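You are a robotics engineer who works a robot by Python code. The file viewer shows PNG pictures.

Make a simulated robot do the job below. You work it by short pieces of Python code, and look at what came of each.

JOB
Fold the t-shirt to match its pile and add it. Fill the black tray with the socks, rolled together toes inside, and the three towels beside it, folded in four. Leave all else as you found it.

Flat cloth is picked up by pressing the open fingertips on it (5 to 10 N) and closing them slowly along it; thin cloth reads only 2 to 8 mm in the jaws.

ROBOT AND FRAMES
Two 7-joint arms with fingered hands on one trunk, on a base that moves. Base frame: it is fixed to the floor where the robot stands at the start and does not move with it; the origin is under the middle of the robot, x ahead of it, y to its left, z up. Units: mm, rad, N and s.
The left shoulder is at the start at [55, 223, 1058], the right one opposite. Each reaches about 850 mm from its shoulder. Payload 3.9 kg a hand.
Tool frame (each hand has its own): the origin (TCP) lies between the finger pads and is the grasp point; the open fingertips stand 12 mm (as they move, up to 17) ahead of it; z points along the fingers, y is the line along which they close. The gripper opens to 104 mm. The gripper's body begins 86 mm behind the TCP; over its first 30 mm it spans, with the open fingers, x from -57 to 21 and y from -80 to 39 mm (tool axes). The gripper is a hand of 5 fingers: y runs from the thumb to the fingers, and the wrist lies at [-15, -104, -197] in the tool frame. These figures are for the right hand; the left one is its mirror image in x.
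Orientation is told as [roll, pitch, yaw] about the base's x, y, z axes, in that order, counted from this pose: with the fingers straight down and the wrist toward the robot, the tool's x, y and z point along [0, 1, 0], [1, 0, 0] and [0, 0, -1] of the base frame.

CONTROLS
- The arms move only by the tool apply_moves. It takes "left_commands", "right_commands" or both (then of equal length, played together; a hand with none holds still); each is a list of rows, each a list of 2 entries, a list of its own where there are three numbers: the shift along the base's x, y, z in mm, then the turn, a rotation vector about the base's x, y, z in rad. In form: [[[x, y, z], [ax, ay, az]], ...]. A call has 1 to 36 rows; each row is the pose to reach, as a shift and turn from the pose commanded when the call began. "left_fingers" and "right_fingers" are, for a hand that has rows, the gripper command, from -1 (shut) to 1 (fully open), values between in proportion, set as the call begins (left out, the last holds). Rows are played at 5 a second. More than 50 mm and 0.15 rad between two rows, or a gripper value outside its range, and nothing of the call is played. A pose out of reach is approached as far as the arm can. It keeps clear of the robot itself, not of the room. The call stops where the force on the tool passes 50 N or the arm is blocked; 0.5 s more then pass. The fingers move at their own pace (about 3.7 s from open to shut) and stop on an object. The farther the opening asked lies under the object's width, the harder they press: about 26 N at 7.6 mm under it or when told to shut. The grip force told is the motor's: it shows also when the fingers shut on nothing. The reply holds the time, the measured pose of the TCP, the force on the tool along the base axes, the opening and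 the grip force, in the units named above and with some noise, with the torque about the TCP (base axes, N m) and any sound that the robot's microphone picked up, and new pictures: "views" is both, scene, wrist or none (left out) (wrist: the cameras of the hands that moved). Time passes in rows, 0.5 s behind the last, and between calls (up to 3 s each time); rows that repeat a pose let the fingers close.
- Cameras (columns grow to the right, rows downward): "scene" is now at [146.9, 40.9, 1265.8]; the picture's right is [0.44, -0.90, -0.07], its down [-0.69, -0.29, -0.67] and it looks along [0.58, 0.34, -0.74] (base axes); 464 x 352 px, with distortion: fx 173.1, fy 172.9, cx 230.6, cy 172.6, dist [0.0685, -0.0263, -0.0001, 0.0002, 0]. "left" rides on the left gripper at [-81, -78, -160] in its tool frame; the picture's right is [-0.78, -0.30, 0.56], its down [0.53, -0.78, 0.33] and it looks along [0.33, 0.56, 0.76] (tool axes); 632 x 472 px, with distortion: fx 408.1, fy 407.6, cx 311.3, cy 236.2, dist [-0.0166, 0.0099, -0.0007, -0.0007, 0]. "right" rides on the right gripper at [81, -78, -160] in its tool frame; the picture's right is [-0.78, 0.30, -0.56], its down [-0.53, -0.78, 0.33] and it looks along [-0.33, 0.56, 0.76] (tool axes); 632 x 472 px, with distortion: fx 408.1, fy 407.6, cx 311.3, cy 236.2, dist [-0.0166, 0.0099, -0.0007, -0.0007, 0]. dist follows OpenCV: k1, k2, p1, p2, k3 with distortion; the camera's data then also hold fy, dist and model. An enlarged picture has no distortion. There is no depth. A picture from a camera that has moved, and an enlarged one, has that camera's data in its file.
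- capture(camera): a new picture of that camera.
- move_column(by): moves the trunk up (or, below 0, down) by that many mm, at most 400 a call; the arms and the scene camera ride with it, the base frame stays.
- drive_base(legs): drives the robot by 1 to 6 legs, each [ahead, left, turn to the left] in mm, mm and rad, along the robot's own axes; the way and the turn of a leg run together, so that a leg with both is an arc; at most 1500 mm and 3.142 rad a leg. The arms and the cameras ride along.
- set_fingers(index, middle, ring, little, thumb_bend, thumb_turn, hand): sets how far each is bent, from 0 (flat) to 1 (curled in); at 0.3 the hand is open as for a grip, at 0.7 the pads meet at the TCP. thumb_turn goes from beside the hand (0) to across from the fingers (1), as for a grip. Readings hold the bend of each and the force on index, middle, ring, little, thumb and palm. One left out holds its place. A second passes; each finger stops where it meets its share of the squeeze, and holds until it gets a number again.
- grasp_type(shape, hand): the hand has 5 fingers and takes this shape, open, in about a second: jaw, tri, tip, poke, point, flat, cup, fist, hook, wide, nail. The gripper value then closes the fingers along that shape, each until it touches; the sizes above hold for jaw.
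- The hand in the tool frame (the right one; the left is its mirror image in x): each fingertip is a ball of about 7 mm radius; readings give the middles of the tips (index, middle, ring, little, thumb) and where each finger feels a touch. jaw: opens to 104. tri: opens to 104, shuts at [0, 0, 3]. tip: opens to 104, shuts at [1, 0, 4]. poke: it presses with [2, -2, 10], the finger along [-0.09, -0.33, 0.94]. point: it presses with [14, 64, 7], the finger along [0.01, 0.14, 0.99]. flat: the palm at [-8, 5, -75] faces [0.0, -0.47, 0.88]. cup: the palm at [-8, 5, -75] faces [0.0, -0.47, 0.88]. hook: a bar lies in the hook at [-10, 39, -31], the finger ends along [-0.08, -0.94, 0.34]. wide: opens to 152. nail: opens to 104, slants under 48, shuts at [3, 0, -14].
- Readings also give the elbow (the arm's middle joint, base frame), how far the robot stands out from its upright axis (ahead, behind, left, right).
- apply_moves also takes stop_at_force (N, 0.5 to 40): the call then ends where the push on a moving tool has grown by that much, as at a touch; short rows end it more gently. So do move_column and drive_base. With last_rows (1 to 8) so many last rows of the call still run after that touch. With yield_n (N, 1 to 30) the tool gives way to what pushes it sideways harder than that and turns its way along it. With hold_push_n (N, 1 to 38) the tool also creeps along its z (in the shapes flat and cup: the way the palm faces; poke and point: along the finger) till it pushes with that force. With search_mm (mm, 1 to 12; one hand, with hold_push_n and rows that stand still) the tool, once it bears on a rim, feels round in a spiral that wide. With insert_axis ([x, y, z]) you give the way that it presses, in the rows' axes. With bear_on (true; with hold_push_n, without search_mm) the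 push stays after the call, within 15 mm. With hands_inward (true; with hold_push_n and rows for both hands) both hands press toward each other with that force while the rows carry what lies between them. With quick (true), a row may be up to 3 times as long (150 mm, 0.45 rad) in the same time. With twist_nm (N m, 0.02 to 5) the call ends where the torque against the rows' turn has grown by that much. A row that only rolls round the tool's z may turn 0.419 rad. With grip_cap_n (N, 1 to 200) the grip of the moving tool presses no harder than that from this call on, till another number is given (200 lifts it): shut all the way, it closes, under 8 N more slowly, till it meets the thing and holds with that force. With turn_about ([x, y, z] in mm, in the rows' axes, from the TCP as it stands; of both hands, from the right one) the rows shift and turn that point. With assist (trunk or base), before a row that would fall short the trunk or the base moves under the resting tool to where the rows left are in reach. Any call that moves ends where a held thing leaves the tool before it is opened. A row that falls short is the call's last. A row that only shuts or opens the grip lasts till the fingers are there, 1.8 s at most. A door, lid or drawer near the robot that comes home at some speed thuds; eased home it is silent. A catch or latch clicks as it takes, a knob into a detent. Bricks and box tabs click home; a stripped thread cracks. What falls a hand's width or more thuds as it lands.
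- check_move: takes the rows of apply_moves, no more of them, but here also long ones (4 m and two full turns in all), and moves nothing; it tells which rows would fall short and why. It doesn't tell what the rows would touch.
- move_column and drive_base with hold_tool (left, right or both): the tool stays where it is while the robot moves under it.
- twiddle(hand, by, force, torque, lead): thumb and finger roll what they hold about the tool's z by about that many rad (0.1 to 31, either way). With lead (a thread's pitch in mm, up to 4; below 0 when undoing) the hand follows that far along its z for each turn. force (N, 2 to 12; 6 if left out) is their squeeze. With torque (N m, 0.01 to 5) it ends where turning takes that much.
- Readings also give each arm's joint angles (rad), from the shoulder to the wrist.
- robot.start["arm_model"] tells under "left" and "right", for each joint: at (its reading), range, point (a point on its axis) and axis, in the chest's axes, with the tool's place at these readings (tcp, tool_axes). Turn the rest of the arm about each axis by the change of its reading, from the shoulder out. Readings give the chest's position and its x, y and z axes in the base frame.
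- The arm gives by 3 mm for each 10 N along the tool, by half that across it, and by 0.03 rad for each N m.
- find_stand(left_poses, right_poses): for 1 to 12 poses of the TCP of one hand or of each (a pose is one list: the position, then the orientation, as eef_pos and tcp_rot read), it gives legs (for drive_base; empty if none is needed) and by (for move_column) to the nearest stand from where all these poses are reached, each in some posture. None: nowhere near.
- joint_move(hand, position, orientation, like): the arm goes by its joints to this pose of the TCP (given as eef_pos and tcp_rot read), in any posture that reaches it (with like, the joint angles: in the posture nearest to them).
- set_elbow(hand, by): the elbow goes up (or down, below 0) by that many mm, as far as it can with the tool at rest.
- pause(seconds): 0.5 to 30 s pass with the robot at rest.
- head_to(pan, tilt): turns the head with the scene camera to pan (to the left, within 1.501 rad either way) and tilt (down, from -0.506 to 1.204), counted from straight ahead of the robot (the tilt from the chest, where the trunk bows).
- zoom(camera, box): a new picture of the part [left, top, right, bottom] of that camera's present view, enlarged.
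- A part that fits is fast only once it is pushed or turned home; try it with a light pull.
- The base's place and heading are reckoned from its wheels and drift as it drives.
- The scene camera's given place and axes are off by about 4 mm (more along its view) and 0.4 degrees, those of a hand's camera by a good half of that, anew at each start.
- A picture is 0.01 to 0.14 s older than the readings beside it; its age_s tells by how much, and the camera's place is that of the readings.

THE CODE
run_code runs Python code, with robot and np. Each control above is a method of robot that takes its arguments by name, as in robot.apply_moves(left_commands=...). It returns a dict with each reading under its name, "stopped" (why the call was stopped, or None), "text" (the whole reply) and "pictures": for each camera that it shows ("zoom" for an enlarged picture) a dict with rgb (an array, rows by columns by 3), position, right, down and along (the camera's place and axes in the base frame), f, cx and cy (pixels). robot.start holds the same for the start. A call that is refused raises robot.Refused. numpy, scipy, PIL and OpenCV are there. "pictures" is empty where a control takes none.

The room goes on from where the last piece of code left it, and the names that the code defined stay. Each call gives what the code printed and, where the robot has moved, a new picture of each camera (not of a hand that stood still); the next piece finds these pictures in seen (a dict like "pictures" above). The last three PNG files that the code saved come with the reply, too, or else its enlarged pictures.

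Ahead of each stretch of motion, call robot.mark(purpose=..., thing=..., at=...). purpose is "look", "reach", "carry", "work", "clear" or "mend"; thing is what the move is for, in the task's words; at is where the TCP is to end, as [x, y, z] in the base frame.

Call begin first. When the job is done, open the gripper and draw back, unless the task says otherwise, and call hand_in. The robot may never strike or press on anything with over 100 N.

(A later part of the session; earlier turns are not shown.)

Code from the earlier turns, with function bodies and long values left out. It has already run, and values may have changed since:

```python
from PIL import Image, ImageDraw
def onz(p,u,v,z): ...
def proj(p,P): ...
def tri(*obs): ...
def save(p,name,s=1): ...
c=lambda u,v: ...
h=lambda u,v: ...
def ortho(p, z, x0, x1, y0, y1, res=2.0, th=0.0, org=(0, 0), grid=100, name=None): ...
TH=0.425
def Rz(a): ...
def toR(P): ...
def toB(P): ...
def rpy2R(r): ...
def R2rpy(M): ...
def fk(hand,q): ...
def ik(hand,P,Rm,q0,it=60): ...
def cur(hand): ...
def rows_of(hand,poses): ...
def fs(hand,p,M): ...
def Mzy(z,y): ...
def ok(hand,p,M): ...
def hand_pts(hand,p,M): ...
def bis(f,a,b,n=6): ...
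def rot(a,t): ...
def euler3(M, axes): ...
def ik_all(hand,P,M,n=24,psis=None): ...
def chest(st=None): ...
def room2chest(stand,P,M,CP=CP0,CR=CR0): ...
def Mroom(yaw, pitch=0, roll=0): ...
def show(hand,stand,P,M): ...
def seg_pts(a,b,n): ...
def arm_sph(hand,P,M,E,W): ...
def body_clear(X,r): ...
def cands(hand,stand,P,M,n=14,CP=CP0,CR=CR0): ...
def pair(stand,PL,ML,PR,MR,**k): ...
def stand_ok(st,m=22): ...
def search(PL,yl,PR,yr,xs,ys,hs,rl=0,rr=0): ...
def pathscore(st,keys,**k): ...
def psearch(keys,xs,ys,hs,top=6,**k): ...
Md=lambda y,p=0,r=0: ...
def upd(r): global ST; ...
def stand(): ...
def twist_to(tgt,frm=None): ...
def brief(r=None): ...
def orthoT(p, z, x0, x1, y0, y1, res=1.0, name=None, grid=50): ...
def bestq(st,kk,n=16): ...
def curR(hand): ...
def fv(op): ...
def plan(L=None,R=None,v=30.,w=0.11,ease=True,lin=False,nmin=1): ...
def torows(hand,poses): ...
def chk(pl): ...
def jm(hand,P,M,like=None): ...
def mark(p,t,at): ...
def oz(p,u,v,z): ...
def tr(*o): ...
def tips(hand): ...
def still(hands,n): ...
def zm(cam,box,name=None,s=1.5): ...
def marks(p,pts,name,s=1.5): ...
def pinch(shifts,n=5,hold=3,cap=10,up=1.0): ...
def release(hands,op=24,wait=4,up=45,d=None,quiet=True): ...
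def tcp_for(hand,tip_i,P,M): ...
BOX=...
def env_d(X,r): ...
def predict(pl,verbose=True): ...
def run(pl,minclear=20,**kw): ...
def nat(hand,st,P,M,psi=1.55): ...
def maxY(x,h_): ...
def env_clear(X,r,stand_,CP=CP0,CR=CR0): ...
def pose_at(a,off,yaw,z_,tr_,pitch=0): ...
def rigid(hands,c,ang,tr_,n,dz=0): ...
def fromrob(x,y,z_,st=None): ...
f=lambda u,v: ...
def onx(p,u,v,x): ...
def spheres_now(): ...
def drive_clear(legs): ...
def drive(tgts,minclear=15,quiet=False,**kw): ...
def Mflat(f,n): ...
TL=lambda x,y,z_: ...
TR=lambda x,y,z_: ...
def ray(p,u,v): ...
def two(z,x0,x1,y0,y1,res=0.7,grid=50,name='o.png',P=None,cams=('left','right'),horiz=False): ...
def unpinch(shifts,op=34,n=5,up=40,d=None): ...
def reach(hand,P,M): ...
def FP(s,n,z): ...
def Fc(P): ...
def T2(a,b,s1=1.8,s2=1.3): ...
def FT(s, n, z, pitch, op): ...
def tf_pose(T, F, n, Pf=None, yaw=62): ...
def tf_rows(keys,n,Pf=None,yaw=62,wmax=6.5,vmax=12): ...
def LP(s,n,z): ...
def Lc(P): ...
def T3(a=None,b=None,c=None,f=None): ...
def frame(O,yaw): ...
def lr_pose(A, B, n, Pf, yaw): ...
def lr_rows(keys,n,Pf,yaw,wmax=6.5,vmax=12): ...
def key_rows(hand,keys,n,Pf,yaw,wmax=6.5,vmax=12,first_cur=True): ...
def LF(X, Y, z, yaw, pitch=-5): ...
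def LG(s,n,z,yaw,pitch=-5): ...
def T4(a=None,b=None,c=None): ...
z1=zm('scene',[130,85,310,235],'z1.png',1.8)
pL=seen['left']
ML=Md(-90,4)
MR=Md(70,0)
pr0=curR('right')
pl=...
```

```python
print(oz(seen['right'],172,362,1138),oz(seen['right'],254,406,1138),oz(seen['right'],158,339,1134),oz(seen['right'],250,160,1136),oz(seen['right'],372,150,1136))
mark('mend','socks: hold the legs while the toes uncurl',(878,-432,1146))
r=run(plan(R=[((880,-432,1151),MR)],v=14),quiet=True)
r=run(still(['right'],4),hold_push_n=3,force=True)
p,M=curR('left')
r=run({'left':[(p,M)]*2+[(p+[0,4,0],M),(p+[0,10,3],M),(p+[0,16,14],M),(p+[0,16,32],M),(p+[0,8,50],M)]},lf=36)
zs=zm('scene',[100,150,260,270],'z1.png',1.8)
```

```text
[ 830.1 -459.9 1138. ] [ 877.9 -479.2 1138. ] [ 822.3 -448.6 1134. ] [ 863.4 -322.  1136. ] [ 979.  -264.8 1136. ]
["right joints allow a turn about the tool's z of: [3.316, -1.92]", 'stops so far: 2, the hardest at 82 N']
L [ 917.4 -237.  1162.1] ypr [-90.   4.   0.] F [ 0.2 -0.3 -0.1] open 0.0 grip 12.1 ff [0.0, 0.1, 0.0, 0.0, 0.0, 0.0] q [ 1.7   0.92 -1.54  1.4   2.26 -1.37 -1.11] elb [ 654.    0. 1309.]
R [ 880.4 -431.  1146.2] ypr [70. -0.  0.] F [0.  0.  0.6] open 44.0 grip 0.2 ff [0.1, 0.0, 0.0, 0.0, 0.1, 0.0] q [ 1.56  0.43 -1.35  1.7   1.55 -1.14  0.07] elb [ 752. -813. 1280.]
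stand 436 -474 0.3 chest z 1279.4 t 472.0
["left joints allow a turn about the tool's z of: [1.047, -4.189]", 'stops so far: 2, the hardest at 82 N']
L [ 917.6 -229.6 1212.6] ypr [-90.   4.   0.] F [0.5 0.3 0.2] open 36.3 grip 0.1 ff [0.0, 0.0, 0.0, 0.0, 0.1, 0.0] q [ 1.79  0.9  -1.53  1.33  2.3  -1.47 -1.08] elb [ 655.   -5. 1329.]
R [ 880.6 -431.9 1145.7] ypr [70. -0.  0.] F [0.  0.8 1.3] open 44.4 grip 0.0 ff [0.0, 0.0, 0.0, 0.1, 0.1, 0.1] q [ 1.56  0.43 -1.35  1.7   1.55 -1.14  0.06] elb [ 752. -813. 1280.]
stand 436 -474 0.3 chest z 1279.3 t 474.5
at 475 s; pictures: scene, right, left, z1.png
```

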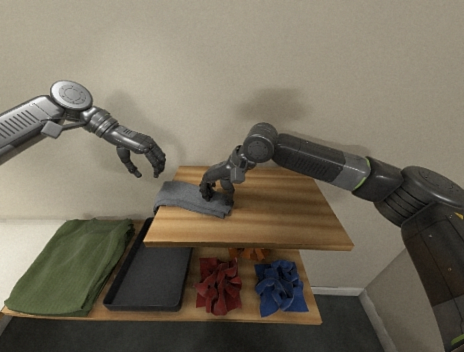

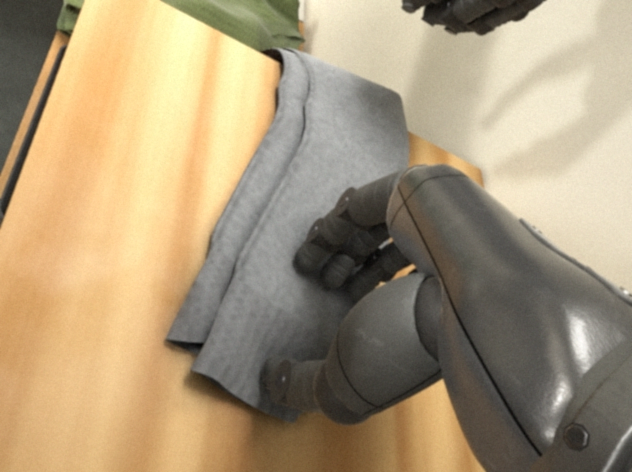

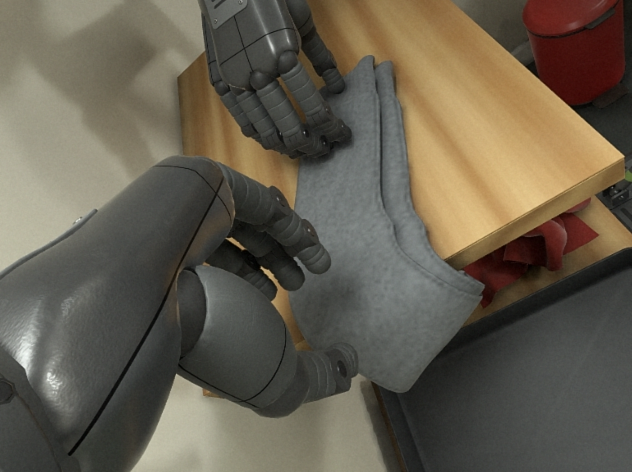

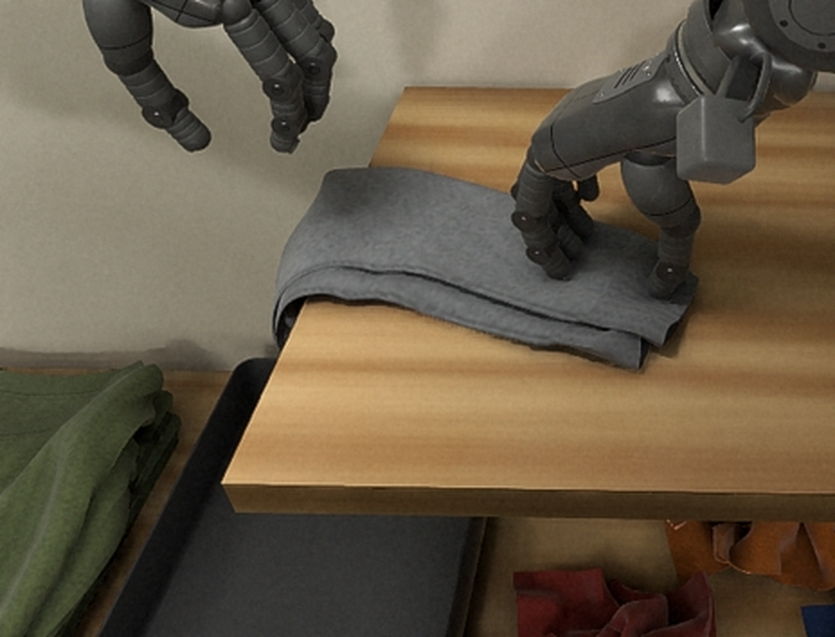

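```python
pL=seen['left'];print(toR(pL['position']))
for P in ((880,-245,1110),(880,-250,1060),(860,-252,1000),(920,-245,1110),(900,-252,1000)): print(P,proj(pL,toB(np.array(P,float))))
z3=zm('left',[340,230,540,410],'z3.png',1.3)
z1=zm('scene',[140,175,190,235],'z1.png',1.8)
```

```text
[ 837.3  -138.45 1366.  ]
(880, -245, 1110) [[447.73 301.2 ]]
(880, -250, 1060) [[467.3  313.84]]
(860, -252, 1000) [[509.34 318.48]]
(920, -245, 1110) [[395.43 329.4 ]]
(900, -252, 1000) [[466.18 339.92]]
at 475 s; pictures: z3.png, z1.png
```

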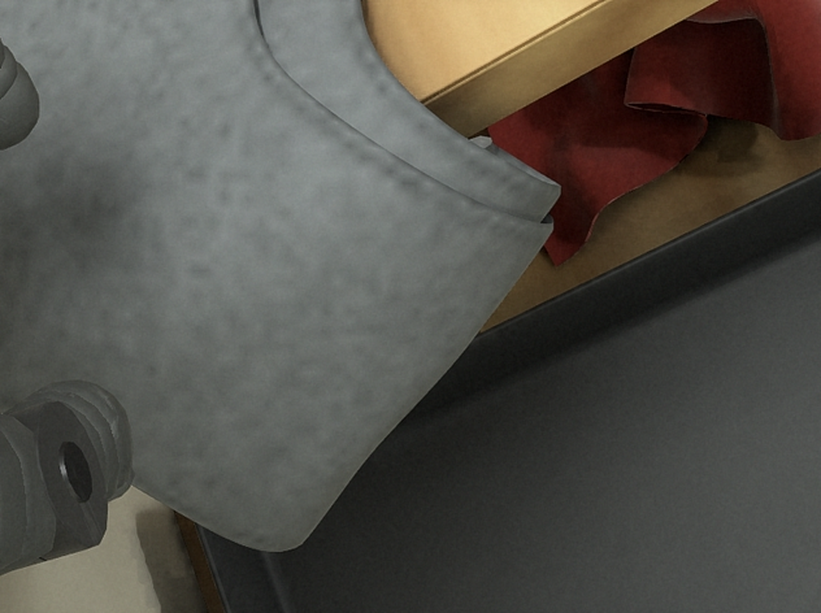

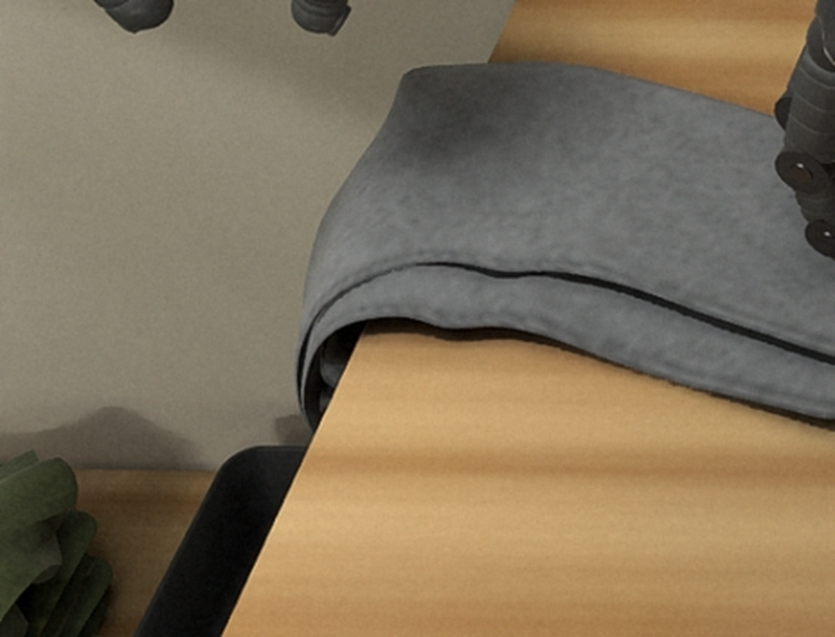

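```python
p,M=curR('right')
mark('mend','socks: draw the toes flat over the edge',p+[14,-110,0])
r=run(still(['right'],2),hold_push_n=4,force=True,quiet=True)
p,M=curR('right')
r=run(plan(R=[(p+[8,-105,0],M)],v=10),hold_push_n=4)
z1=zm('scene',[130,160,290,250],'z1.png',1.8)
z3=zm('left',[300,140,560,400],'z3.png',1.3)
```

```text
["right joints allow a turn about the tool's z of: [3.491, -2.618]", 'stops so far: 2, the hardest at 82 N']
L [ 917.4 -229.4 1212.2] ypr [-90.   4.   0.] F [0.4 0.4 0.1] open 36.3 grip 0.1 ff [0.1, 0.0, 0.0, 0.0, 0.0, 0.0] q [ 1.79  0.9  -1.53  1.33  2.3  -1.47 -1.08] elb [ 655.   -5. 1329.]
R [ 888.  -535.7 1144.4] ypr [70.  0.  0.] F [-0.6  1.7  3.5] open 45.9 grip 0.1 ff [0.0, 0.0, 0.0, 0.0, 0.0, 0.0] q [ 1.5   0.7  -1.27  1.78  1.65 -1.18 -0.14] elb [ 709. -891. 1266.]
stand 436 -474 0.3 chest z 1279.3 t 478.9
at 479 s; pictures: scene, right, z1.png, z3.png
```

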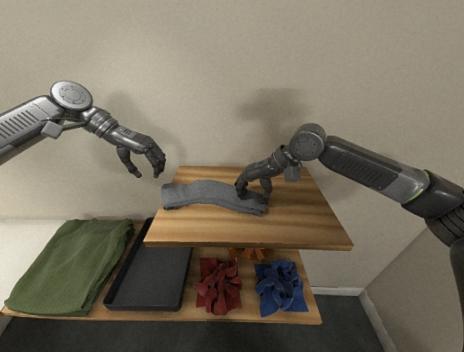

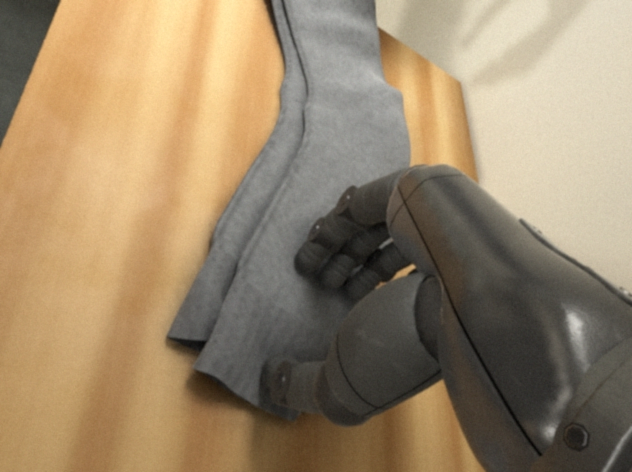

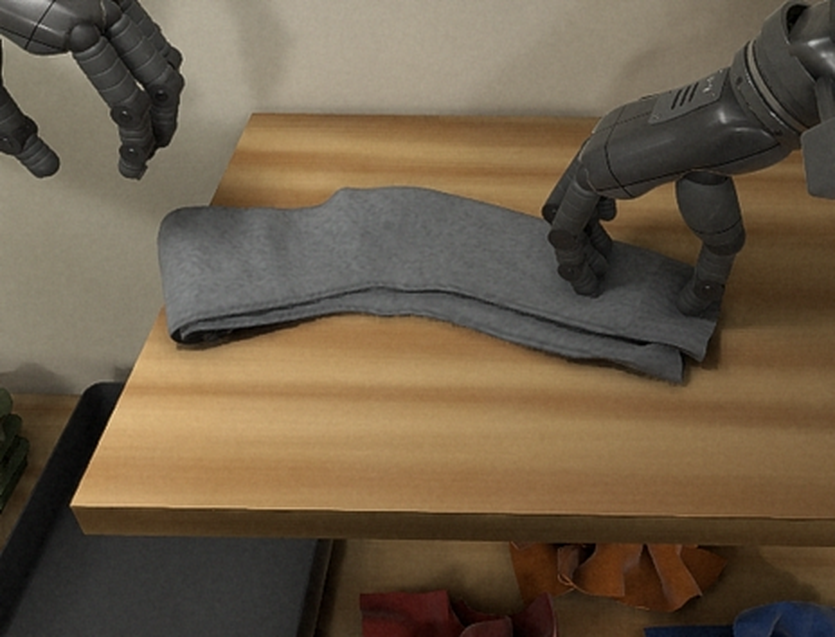

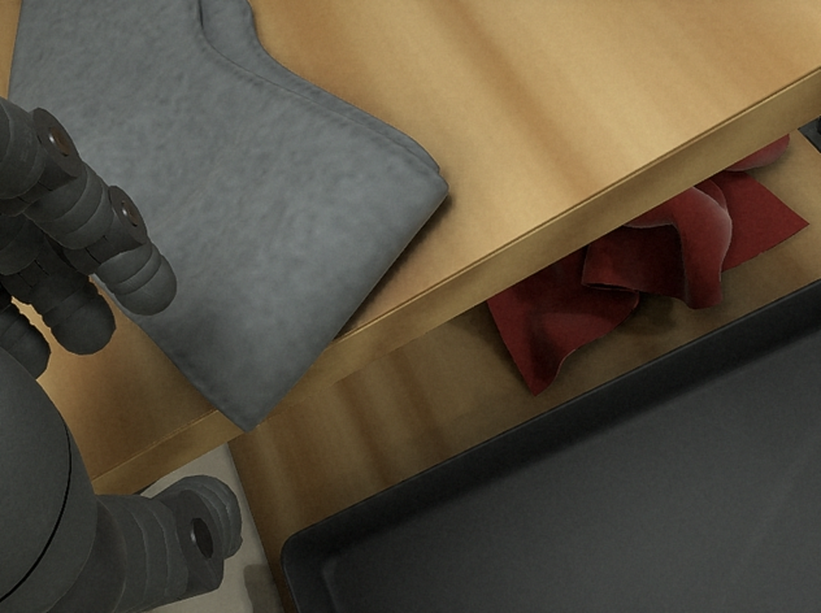

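```python
z1=zm('scene',[152,178,212,223],'z1.png',2.2)
pL=robot.capture(camera='left')['pictures']['left']
zs=zm('scene',[140,160,280,245])
a=ortho(zs,1138,780,1030,-620,-220,res=0.5,th=TH,grid=25)
b=ortho(pL,1140,780,1030,-620,-220,res=0.5,th=TH,grid=25)
Image.fromarray(np.vstack([a,b])).save('o.png')
```

```text
at 479 s; pictures: z1.png, o.png
```

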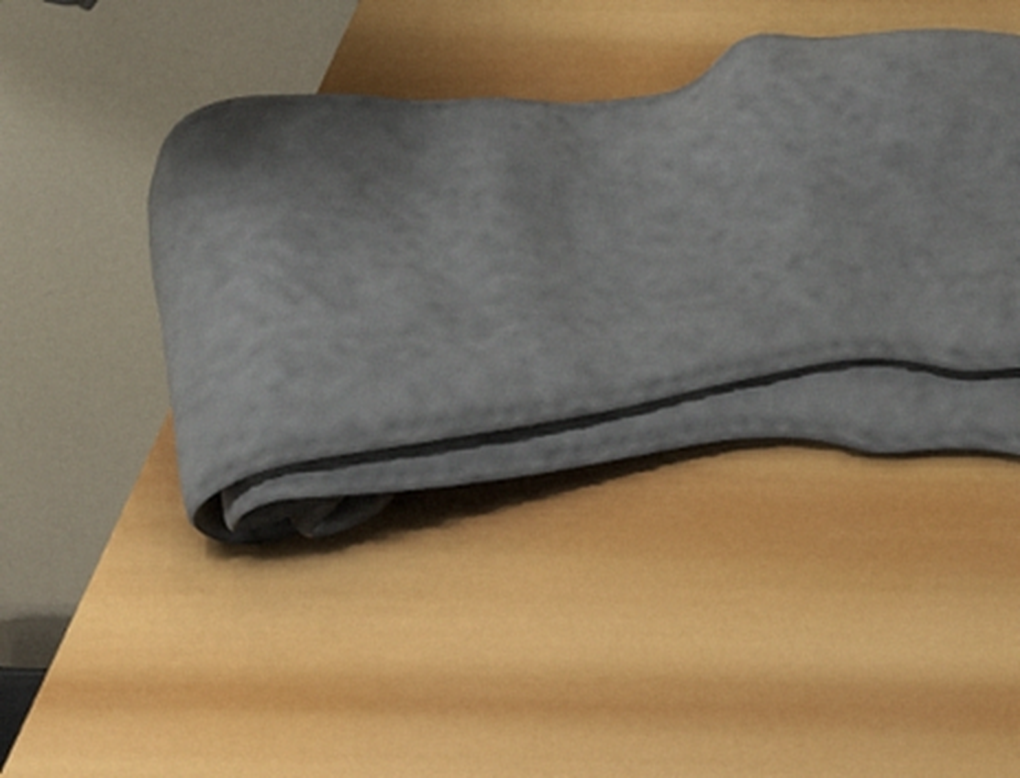

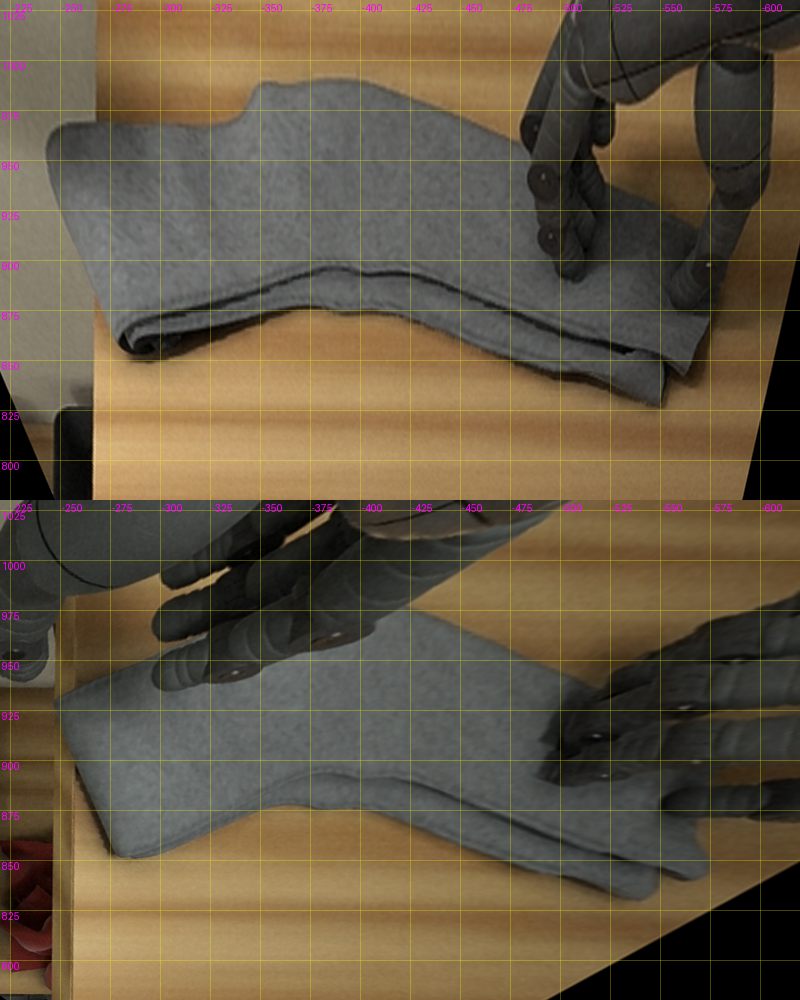

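```python
KP,Kc=frame((894,-261),111)
P1,M1,op1,pt1=lr_pose((-27,1148),(14,1141),-2,KP,111);print(P1,op1,pt1)
mark('reach','folded toes of the socks',P1)
r=run(plan(L=[(P1+[0,2,26],M1),(P1,M1)],v=12),lf=op1,quiet=True)
r=run(still(['left'],4),hold_push_n=4,force=True)
print([Kc(t) for t in tips('left')])
z1=zm('scene',[135,165,215,225],'z1.png',1.8)
z3=zm('left',[240,160,500,400],'z3.png',1.3)
```

```text
[ 894.23 -267.19 1148.25] 26.993268686170843 9.688786560366802
["left joints allow a turn about the tool's z of: [2.443, -3.316]", 'stops so far: 2, the hardest at 82 N']
L [ 894.6 -267.2 1146.5] ypr [-69.  10.  -0.] F [-0.1  0.4  3.4] open 27.0 grip 0.1 ff [0.0, 0.1, 0.0, 0.0, 0.0, 0.1] q [ 1.71  1.09 -1.61  1.76  2.13 -0.96 -0.69] elb [ 608.   33. 1302.]
R [ 887.9 -536.2 1144.8] ypr [70.  0.  0.] F [-0.1  0.4  4.6] open 42.9 grip 0.1 ff [0.1, 0.0, 0.0, 0.1, 0.0, 0.0] q [ 1.5   0.7  -1.27  1.78  1.66 -1.18 -0.14] elb [ 709. -890. 1266.]
stand 436 -474 0.3 chest z 1279.4 t 482.5
[array([ -27. ,   -7.5, 1144.9]), array([ -27.7,    7.5, 1145.8]), array([ -27.3,   26.5, 1150.2]), array([ -27.9,   39.7, 1162.7]), array([  15.1,   -1.8, 1140.3])]
at 483 s; pictures: scene, left, z1.png, z3.png
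```

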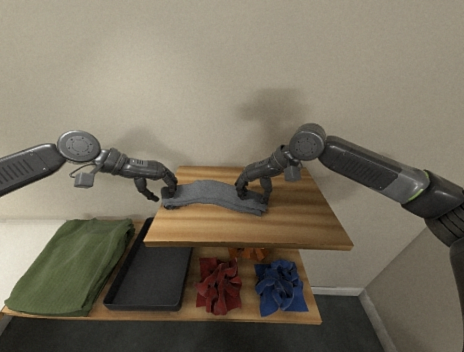

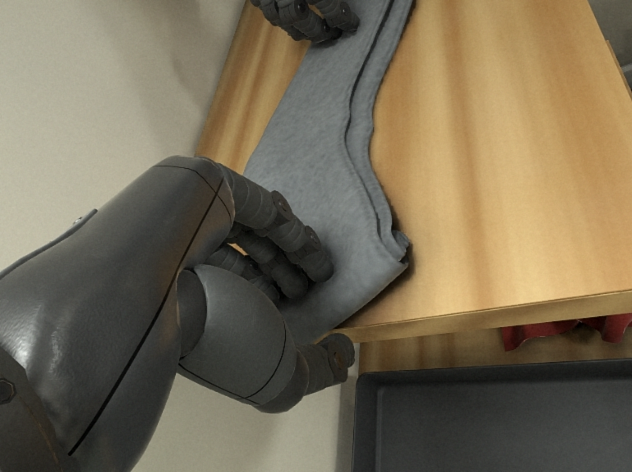

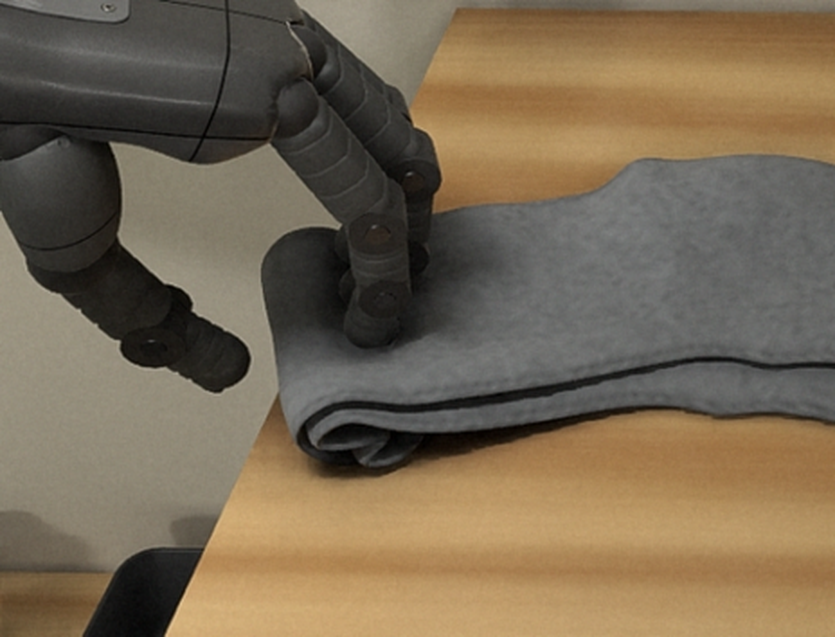

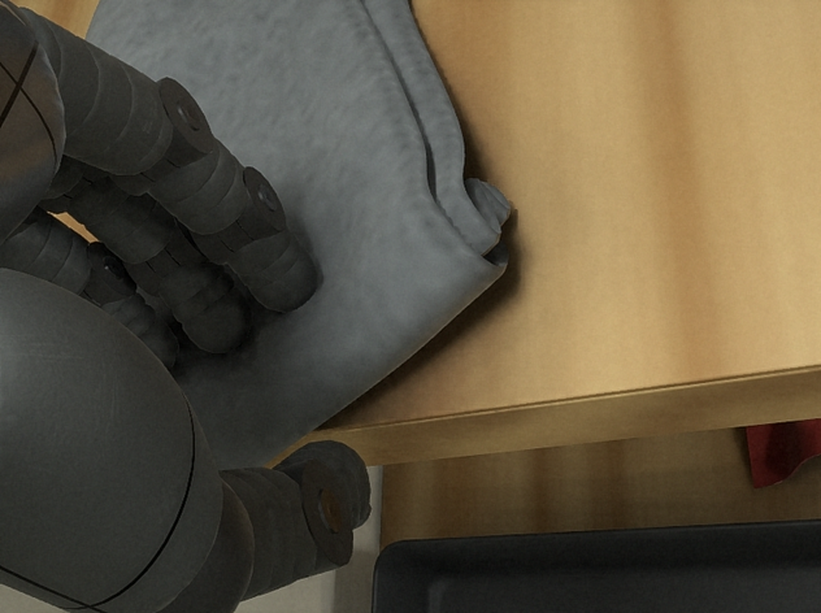

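```python
r=pinch({'left':12},n=5,hold=3,cap=14,up=0.5)
print([Kc(t) for t in tips('left')])
mark('work','roll the socks from the toes',(905,-315,1470))
p,M=curR('left');pr,Mr=curR('right')
pl=plan(L=[(p+[0,-2,14],M),(p+[2,-20,55],Md(-74,6))],R=[(pr+[0,0,22],Mr),(pr+[0,-50,60],Mr)],v=16)
r=run(pl)
z1=zm('scene',[135,140,235,215],'z1.png',1.8)
z3=zm('left',[240,160,500,400],'z3.png',1.3)
```

```text
["left joints allow a turn about the tool's z of: [2.443, -3.316]", 'stops so far: 2, the hardest at 82 N']
L [ 898.9 -279.6 1148.3] ypr [-69.  10.   0.] F [0.7 0.  6.5] open 0.0 grip 13.8 ff [0.0, 0.1, 0.1, 0.0, 0.1, 0.0] q [ 1.71  1.06 -1.61  1.75  2.12 -0.95 -0.66] elb [ 617.   28. 1304.]
R [ 887.9 -536.3 1144.9] ypr [70.  0. -0.] F [0.1 0.6 4.1] open 43.3 grip 0.0 ff [0.0, 0.1, 0.0, 0.0, 0.0, 0.0] q [ 1.5   0.7  -1.27  1.78  1.66 -1.18 -0.14] elb [ 709. -890. 1266.]
stand 436 -474 0.3 chest z 1279.4 t 484.8
[array([ -26.3,   -9.6, 1145.2]), array([ -25.9,    9.7, 1145.8]), array([ -20.5,   25.5, 1148.3]), array([ -19.2,   40.1, 1161.4]), array([  -9.4,   -3.1, 1142.8])]
["left joints allow a turn about the tool's z of: [2.269, -3.84]", "right joints allow a turn about the tool's z of: [3.491, -2.443]", 'stops so far: 2, the hardest at 82 N']
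L [ 901.2 -299.3 1199.5] ypr [-74.   6.  -0.] F [ 0.7  0.  -0.3] open 0.0 grip 14.0 ff [0.0, 0.0, 0.0, 0.0, 0.0, 0.0] q [ 1.8   0.95 -1.56  1.66  2.14 -1.13 -0.62] elb [ 644.    6. 1327.]
R [ 888.4 -586.  1202.7] ypr [70. -0.  0.] F [ 0.5 -0.1 -0.3] open 43.3 grip 0.1 ff [0.1, 0.0, 0.0, 0.0, 0.0, 0.0] q [ 1.57  0.78 -1.18  1.74  1.78 -1.32 -0.22] elb [ 692. -911. 1287.]
stand 436 -474 0.3 chest z 1279.4 t 487.5
at 487 s; pictures: scene, right, left, z1.png, z3.png
```

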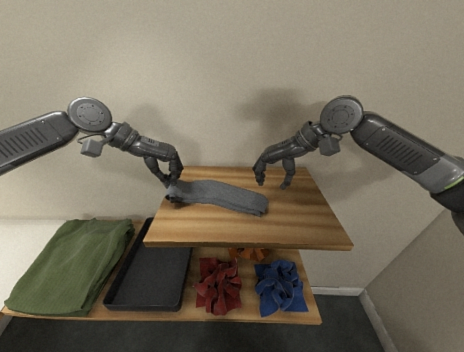

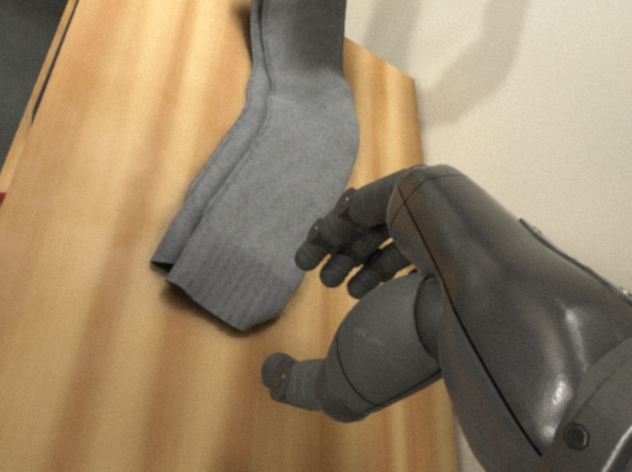

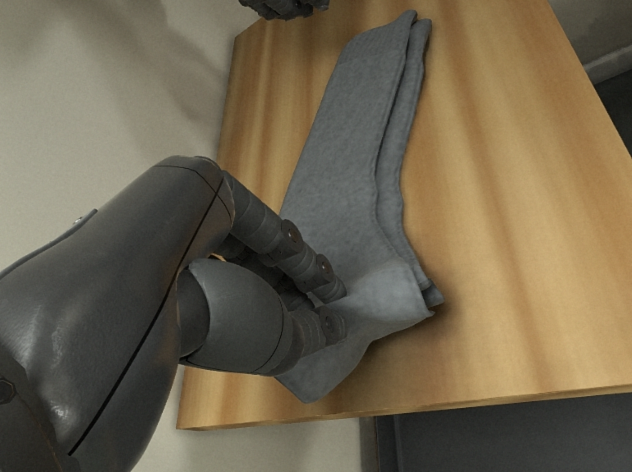

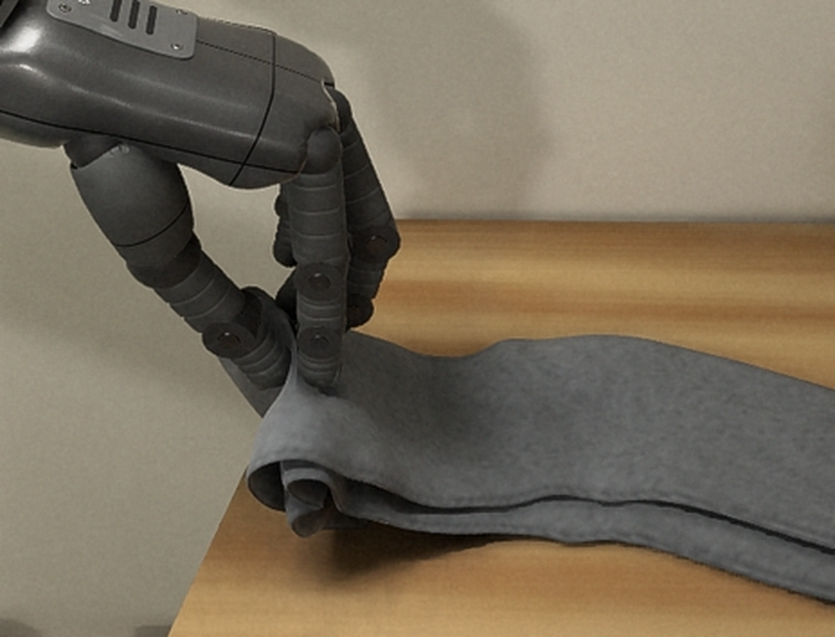

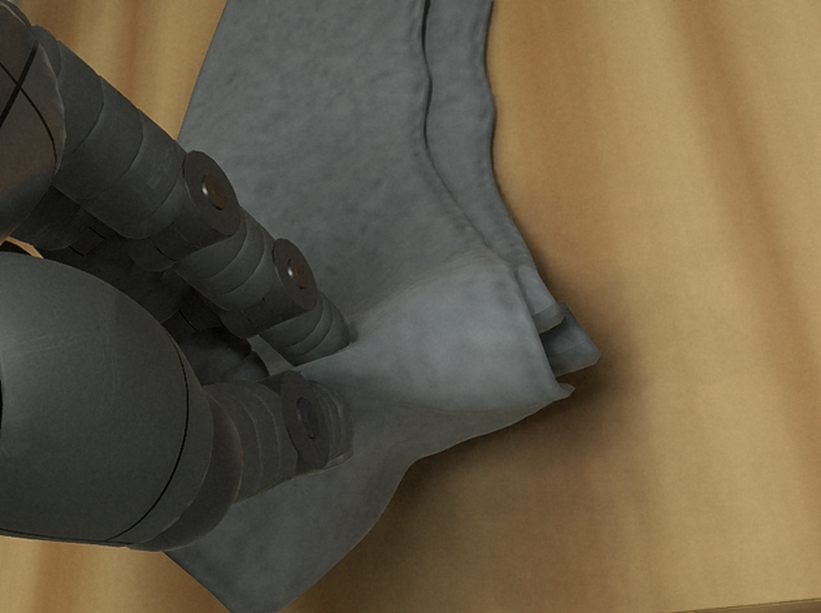

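```python
pr,Mr=curR('right')
pl=plan(L=[((908,-322,1280),Md(-82,6)),((912,-330,1370),Md(-88,8))],R=[((886,-680,1235),Mr),((880,-770,1255),Md(70,8))],v=22)
r=run(pl)
z1=zm('scene',[100,80,300,235],'z1.png',1.8)
z2=zm('scene',[140,100,200,145],'z2.png',1.8)
```

```text
["left joints allow a turn about the tool's z of: [0.524, -3.316]", "right joints allow a turn about the tool's z of: [3.84, -1.571]", 'stops so far: 2, the hardest at 82 N']
L [ 911.7 -330.6 1370.2] ypr [-88.   8.  -0.] F [ 0.4 -0.1 -0.5] open 0.0 grip 13.9 ff [0.0, 0.0, 0.1, 0.0, 0.0, 0.0] q [ 2.02  0.63 -1.44  1.14  2.37 -1.56 -0.79] elb [ 690.  -72. 1402.]
R [ 879.7 -771.6 1254.6] ypr [70.  8. -0.] F [ 0.1  0.  -0.6] open 43.3 grip 0.0 ff [0.0, 0.0, 0.1, 0.1, 0.0, 0.1] q [ 1.55  1.14 -1.03  1.56  2.09 -1.5  -0.68] elb [ 599. -986. 1287.]
stand 436 -474 0.3 chest z 1279.4 t 490.1
at 490 s; pictures: scene, right, left, z1.png, z2.png
```

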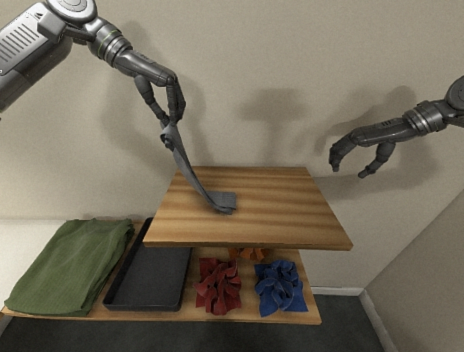

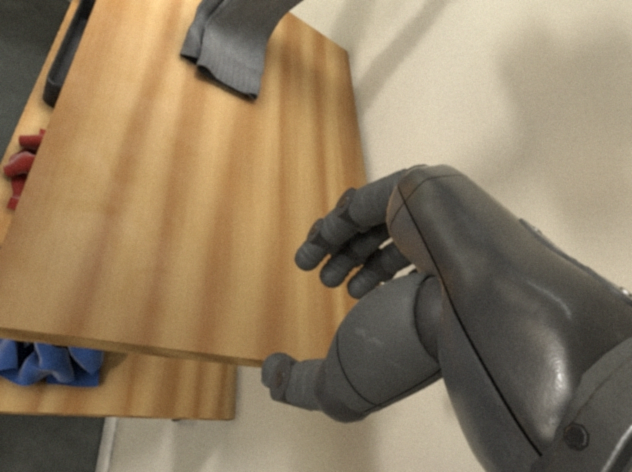

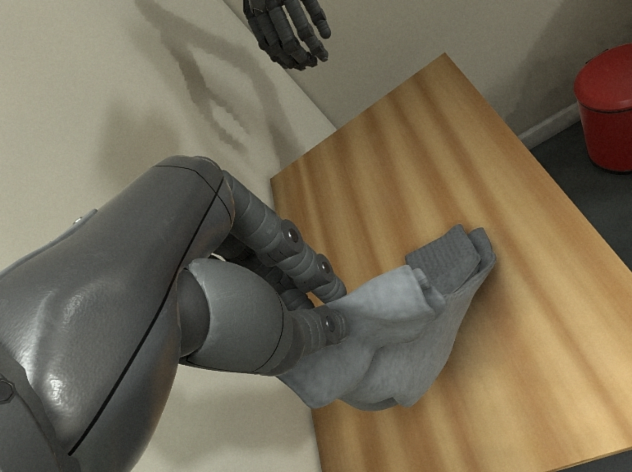

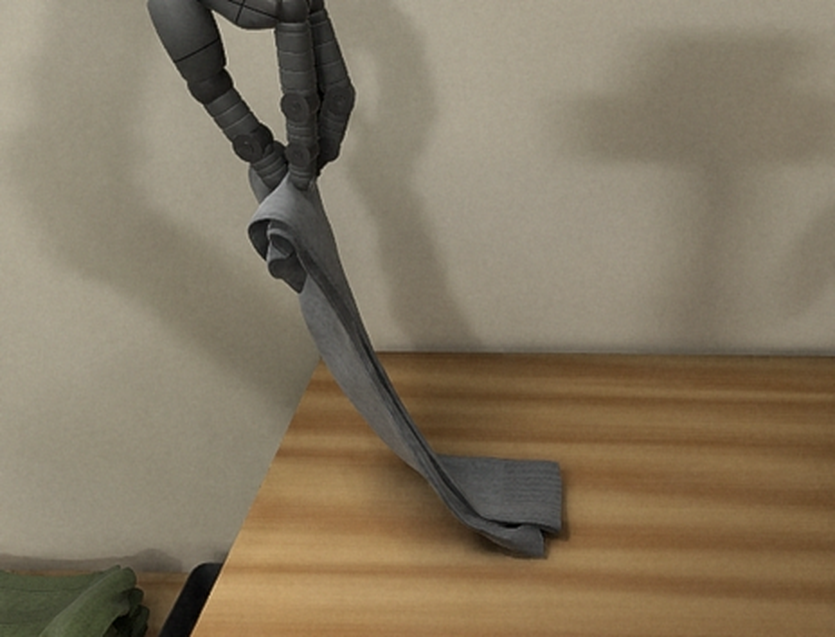

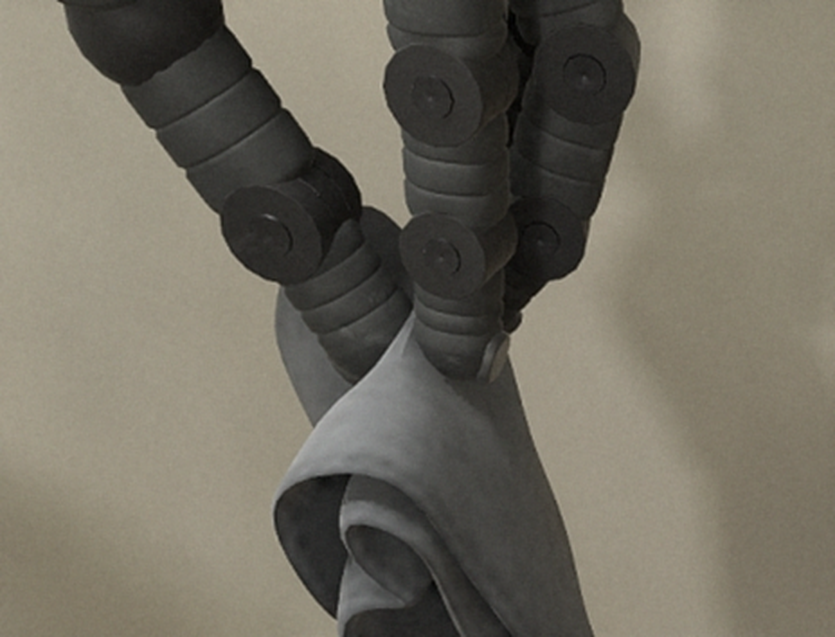

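```python
pl=plan(L=[((913,-338,1425),Md(-89,12)),((914,-335,1478),Md(-90,16))],v=18)
r=run(pl)
z1=zm('scene',[60,30,320,235],'z1.png',1.8)
z2=zm('scene',[125,65,185,110],'z2.png',1.8)
z3=zm('left',[260,200,560,440],'z3.png',1.3)
```

```text
["left joints allow a turn about the tool's z of: [0.175, -2.967]", 'stops so far: 2, the hardest at 82 N']
L [ 914.6 -333.2 1478.3] ypr [-90.  16.   0.] F [ 0.4  0.4 -0.5] open 0.0 grip 14.4 ff [0.1, 0.1, 0.0, 0.0, 0.0, 0.1] q [ 2.14  0.43 -1.34  0.68  2.45 -1.78 -0.86] elb [ 698. -129. 1448.]
R [ 880.1 -772.  1254.2] ypr [70.  8. -0.] F [-0.3 -0.1 -0.4] open 43.3 grip 0.0 ff [0.0, 0.1, 0.0, 0.0, 0.0, 0.0] q [ 1.55  1.14 -1.03  1.56  2.08 -1.5  -0.68] elb [ 599. -986. 1287.]
stand 436 -474 0.3 chest z 1279.4 t 493.1
at 495 s; pictures: scene, left, z1.png, z2.png, z3.png
```

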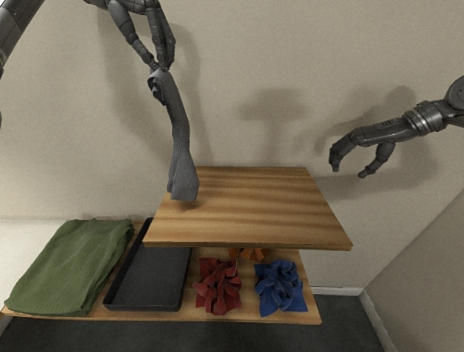

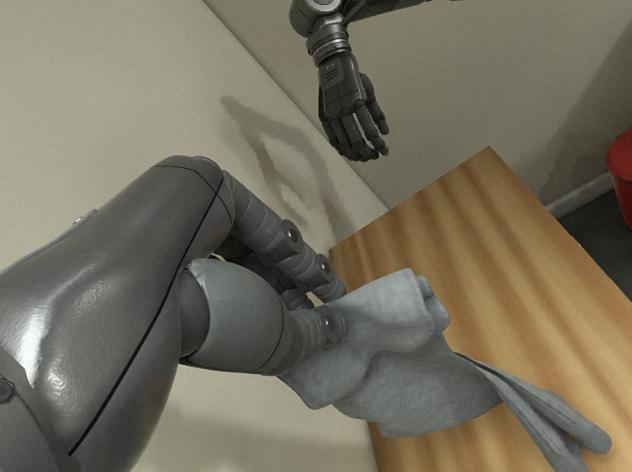

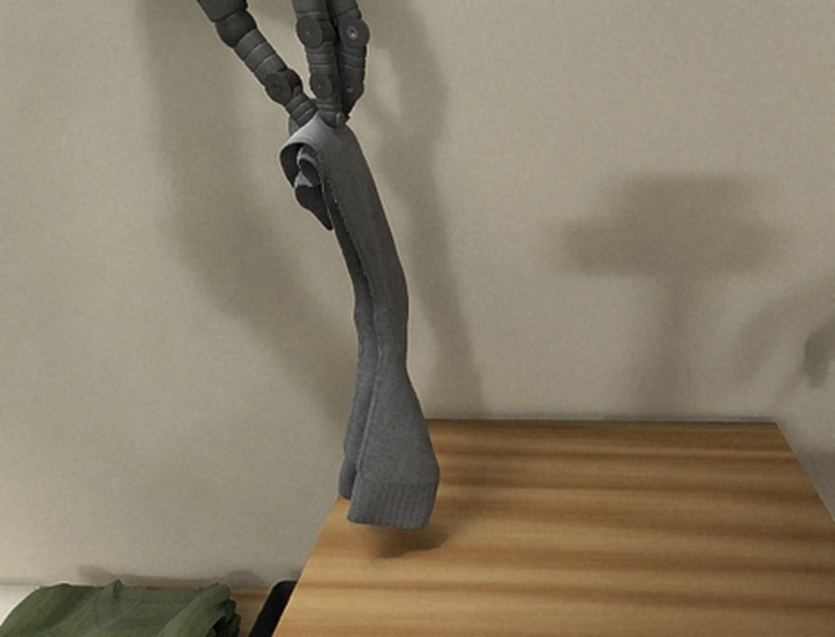

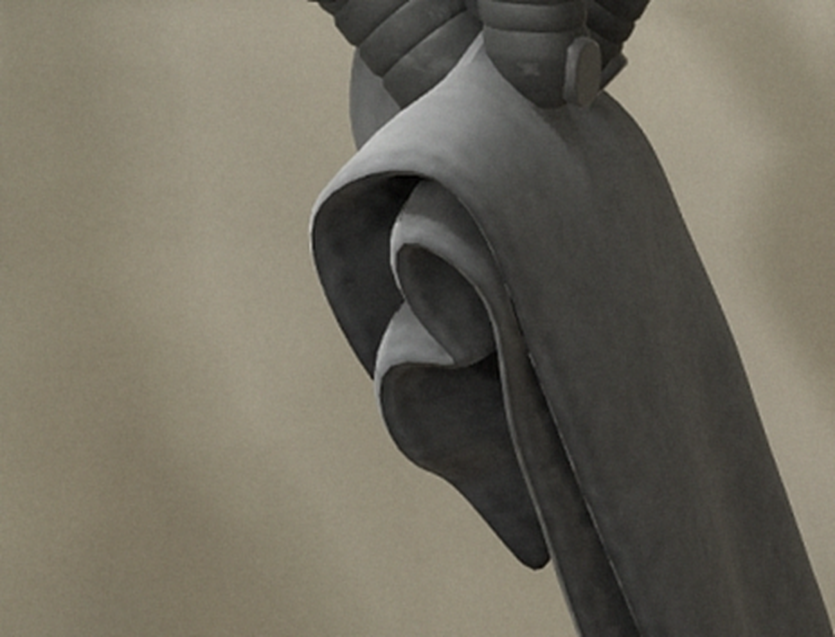

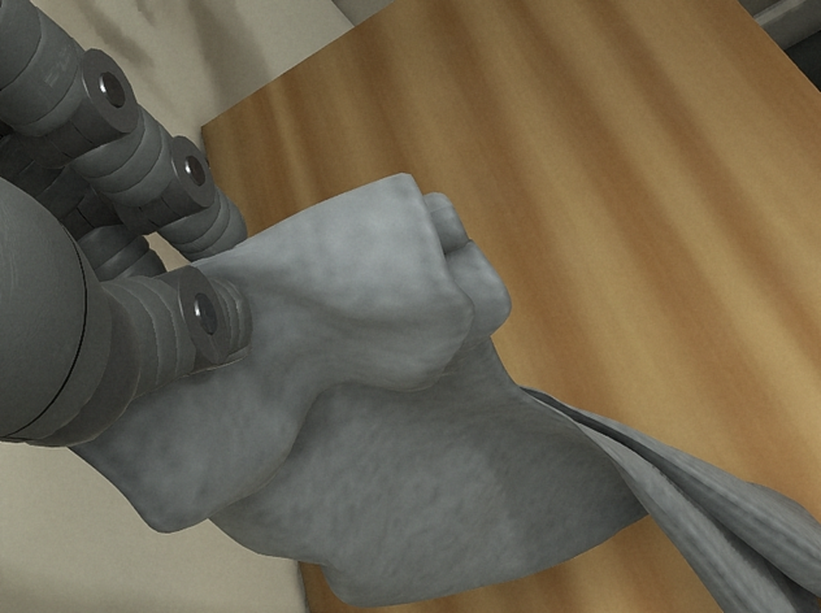

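```python
pL=seen['left']
z4=zm('left',[470,340,632,472],'z4.png',1.3)
z5=zm('scene',[155,155,215,210],'z5.png',1.8)
for z in (1150,1165,1180,1195):
    print(z,oz(z1,348/1.8,520/1.8,z),oz(z1,425/1.8,529/1.8,z),oz(z1,343/1.8,497/1.8,z),'|',oz(pL,608,447,z),oz(pL,588,466,z))
pR=robot.capture(camera='right')['pictures']['right'];save(pR,'r.png',1.3)
```

```text
1150 [ 887.9 -294.1 1150. ] [ 876.6 -367.4 1150. ] [ 919.9 -280.  1150. ] | [ 850.5 -319.3 1150. ] [ 873.  -311.1 1150. ]
1165 [ 872.3 -301.6 1165. ] [ 861.4 -371.8 1165. ] [ 902.9 -288.2 1165. ] | [ 850.  -315.8 1165. ] [ 871.7 -307.9 1165. ]
1180 [ 856.6 -309.2 1180. ] [ 846.2 -376.3 1180. ] [ 885.9 -296.3 1180. ] | [ 849.5 -312.4 1180. ] [ 870.5 -304.8 1180. ]
1195 [ 840.9 -316.7 1195. ] [ 831.  -380.8 1195. ] [ 868.9 -304.4 1195. ] | [ 849. -309. 1195.] [ 869.3 -301.6 1195. ]
at 495 s; pictures: z4.png, z5.png, r.png
```

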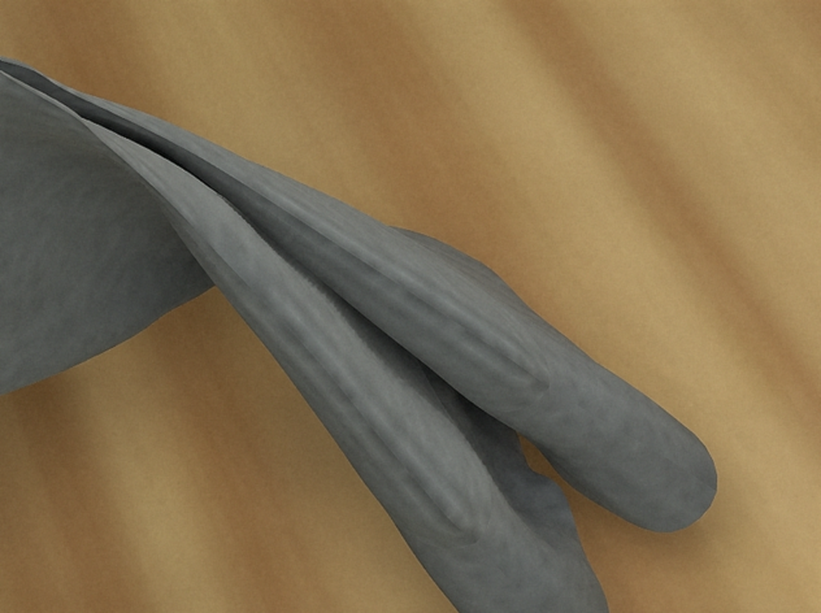

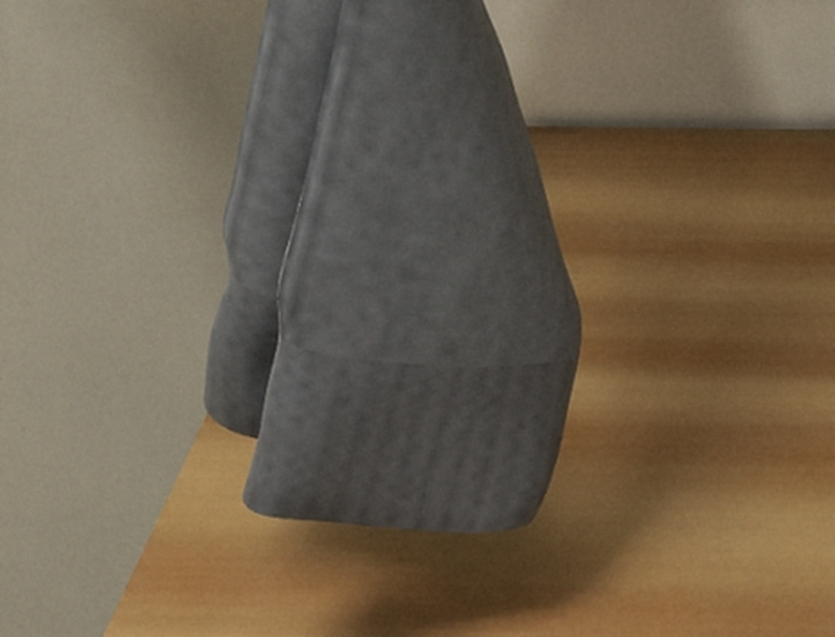

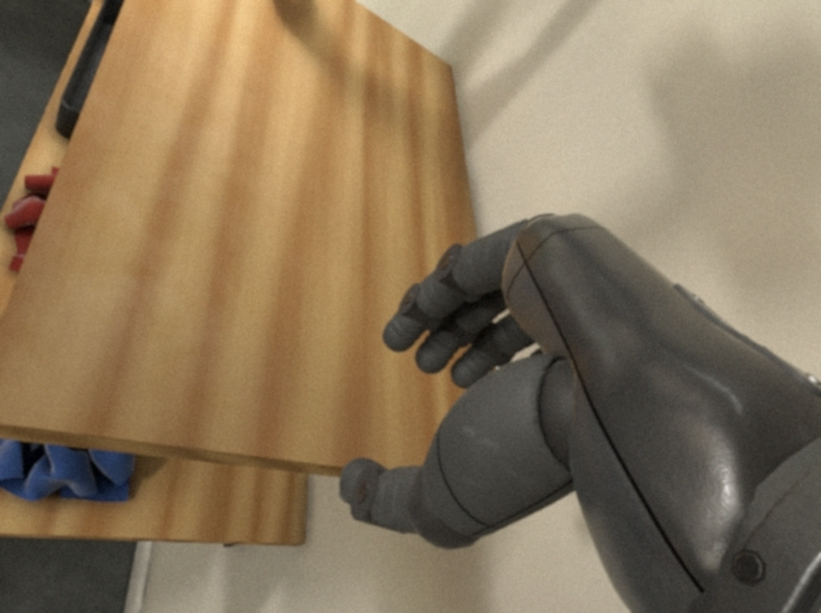

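```python
pl=plan(L=[((895,-325,1470),Md(-84,12,32))],v=12,w=0.08)
print(chk(pl)[:1]);predict(pl)
r=run(pl)
z1=zm('scene',[60,30,320,235],'z1.png',1.8)
```

```text
['every row is in reach']
pred left {} elbow end [ 629.  -25. 1428.] q [ 2.22  0.82 -1.38  1.51  2.11 -1.22 -0.7 ]
["left joints allow a turn about the tool's z of: [1.92, -3.84]", 'stops so far: 2, the hardest at 82 N']
L [ 894.5 -324.6 1469.6] ypr [-84.  12.  32.] F [-0.   0.1 -0.3] open 0.0 grip 13.7 ff [0.0, 0.1, 0.0, 0.0, 0.0, 0.0] q [ 2.22  0.82 -1.38  1.51  2.1  -1.22 -0.7 ] elb [ 628.  -23. 1428.]
R [ 880.4 -771.6 1254.2] ypr [70.  8. -0.] F [-0.3  0.1 -0.4] open 43.3 grip 0.1 ff [0.0, 0.1, 0.1, 0.0, 0.1, 0.0] q [ 1.55  1.14 -1.03  1.56  2.08 -1.5  -0.68] elb [ 599. -985. 1287.]
stand 436 -474 0.3 chest z 1279.4 t 496.8
at 498 s; pictures: scene, left, z1.png
```

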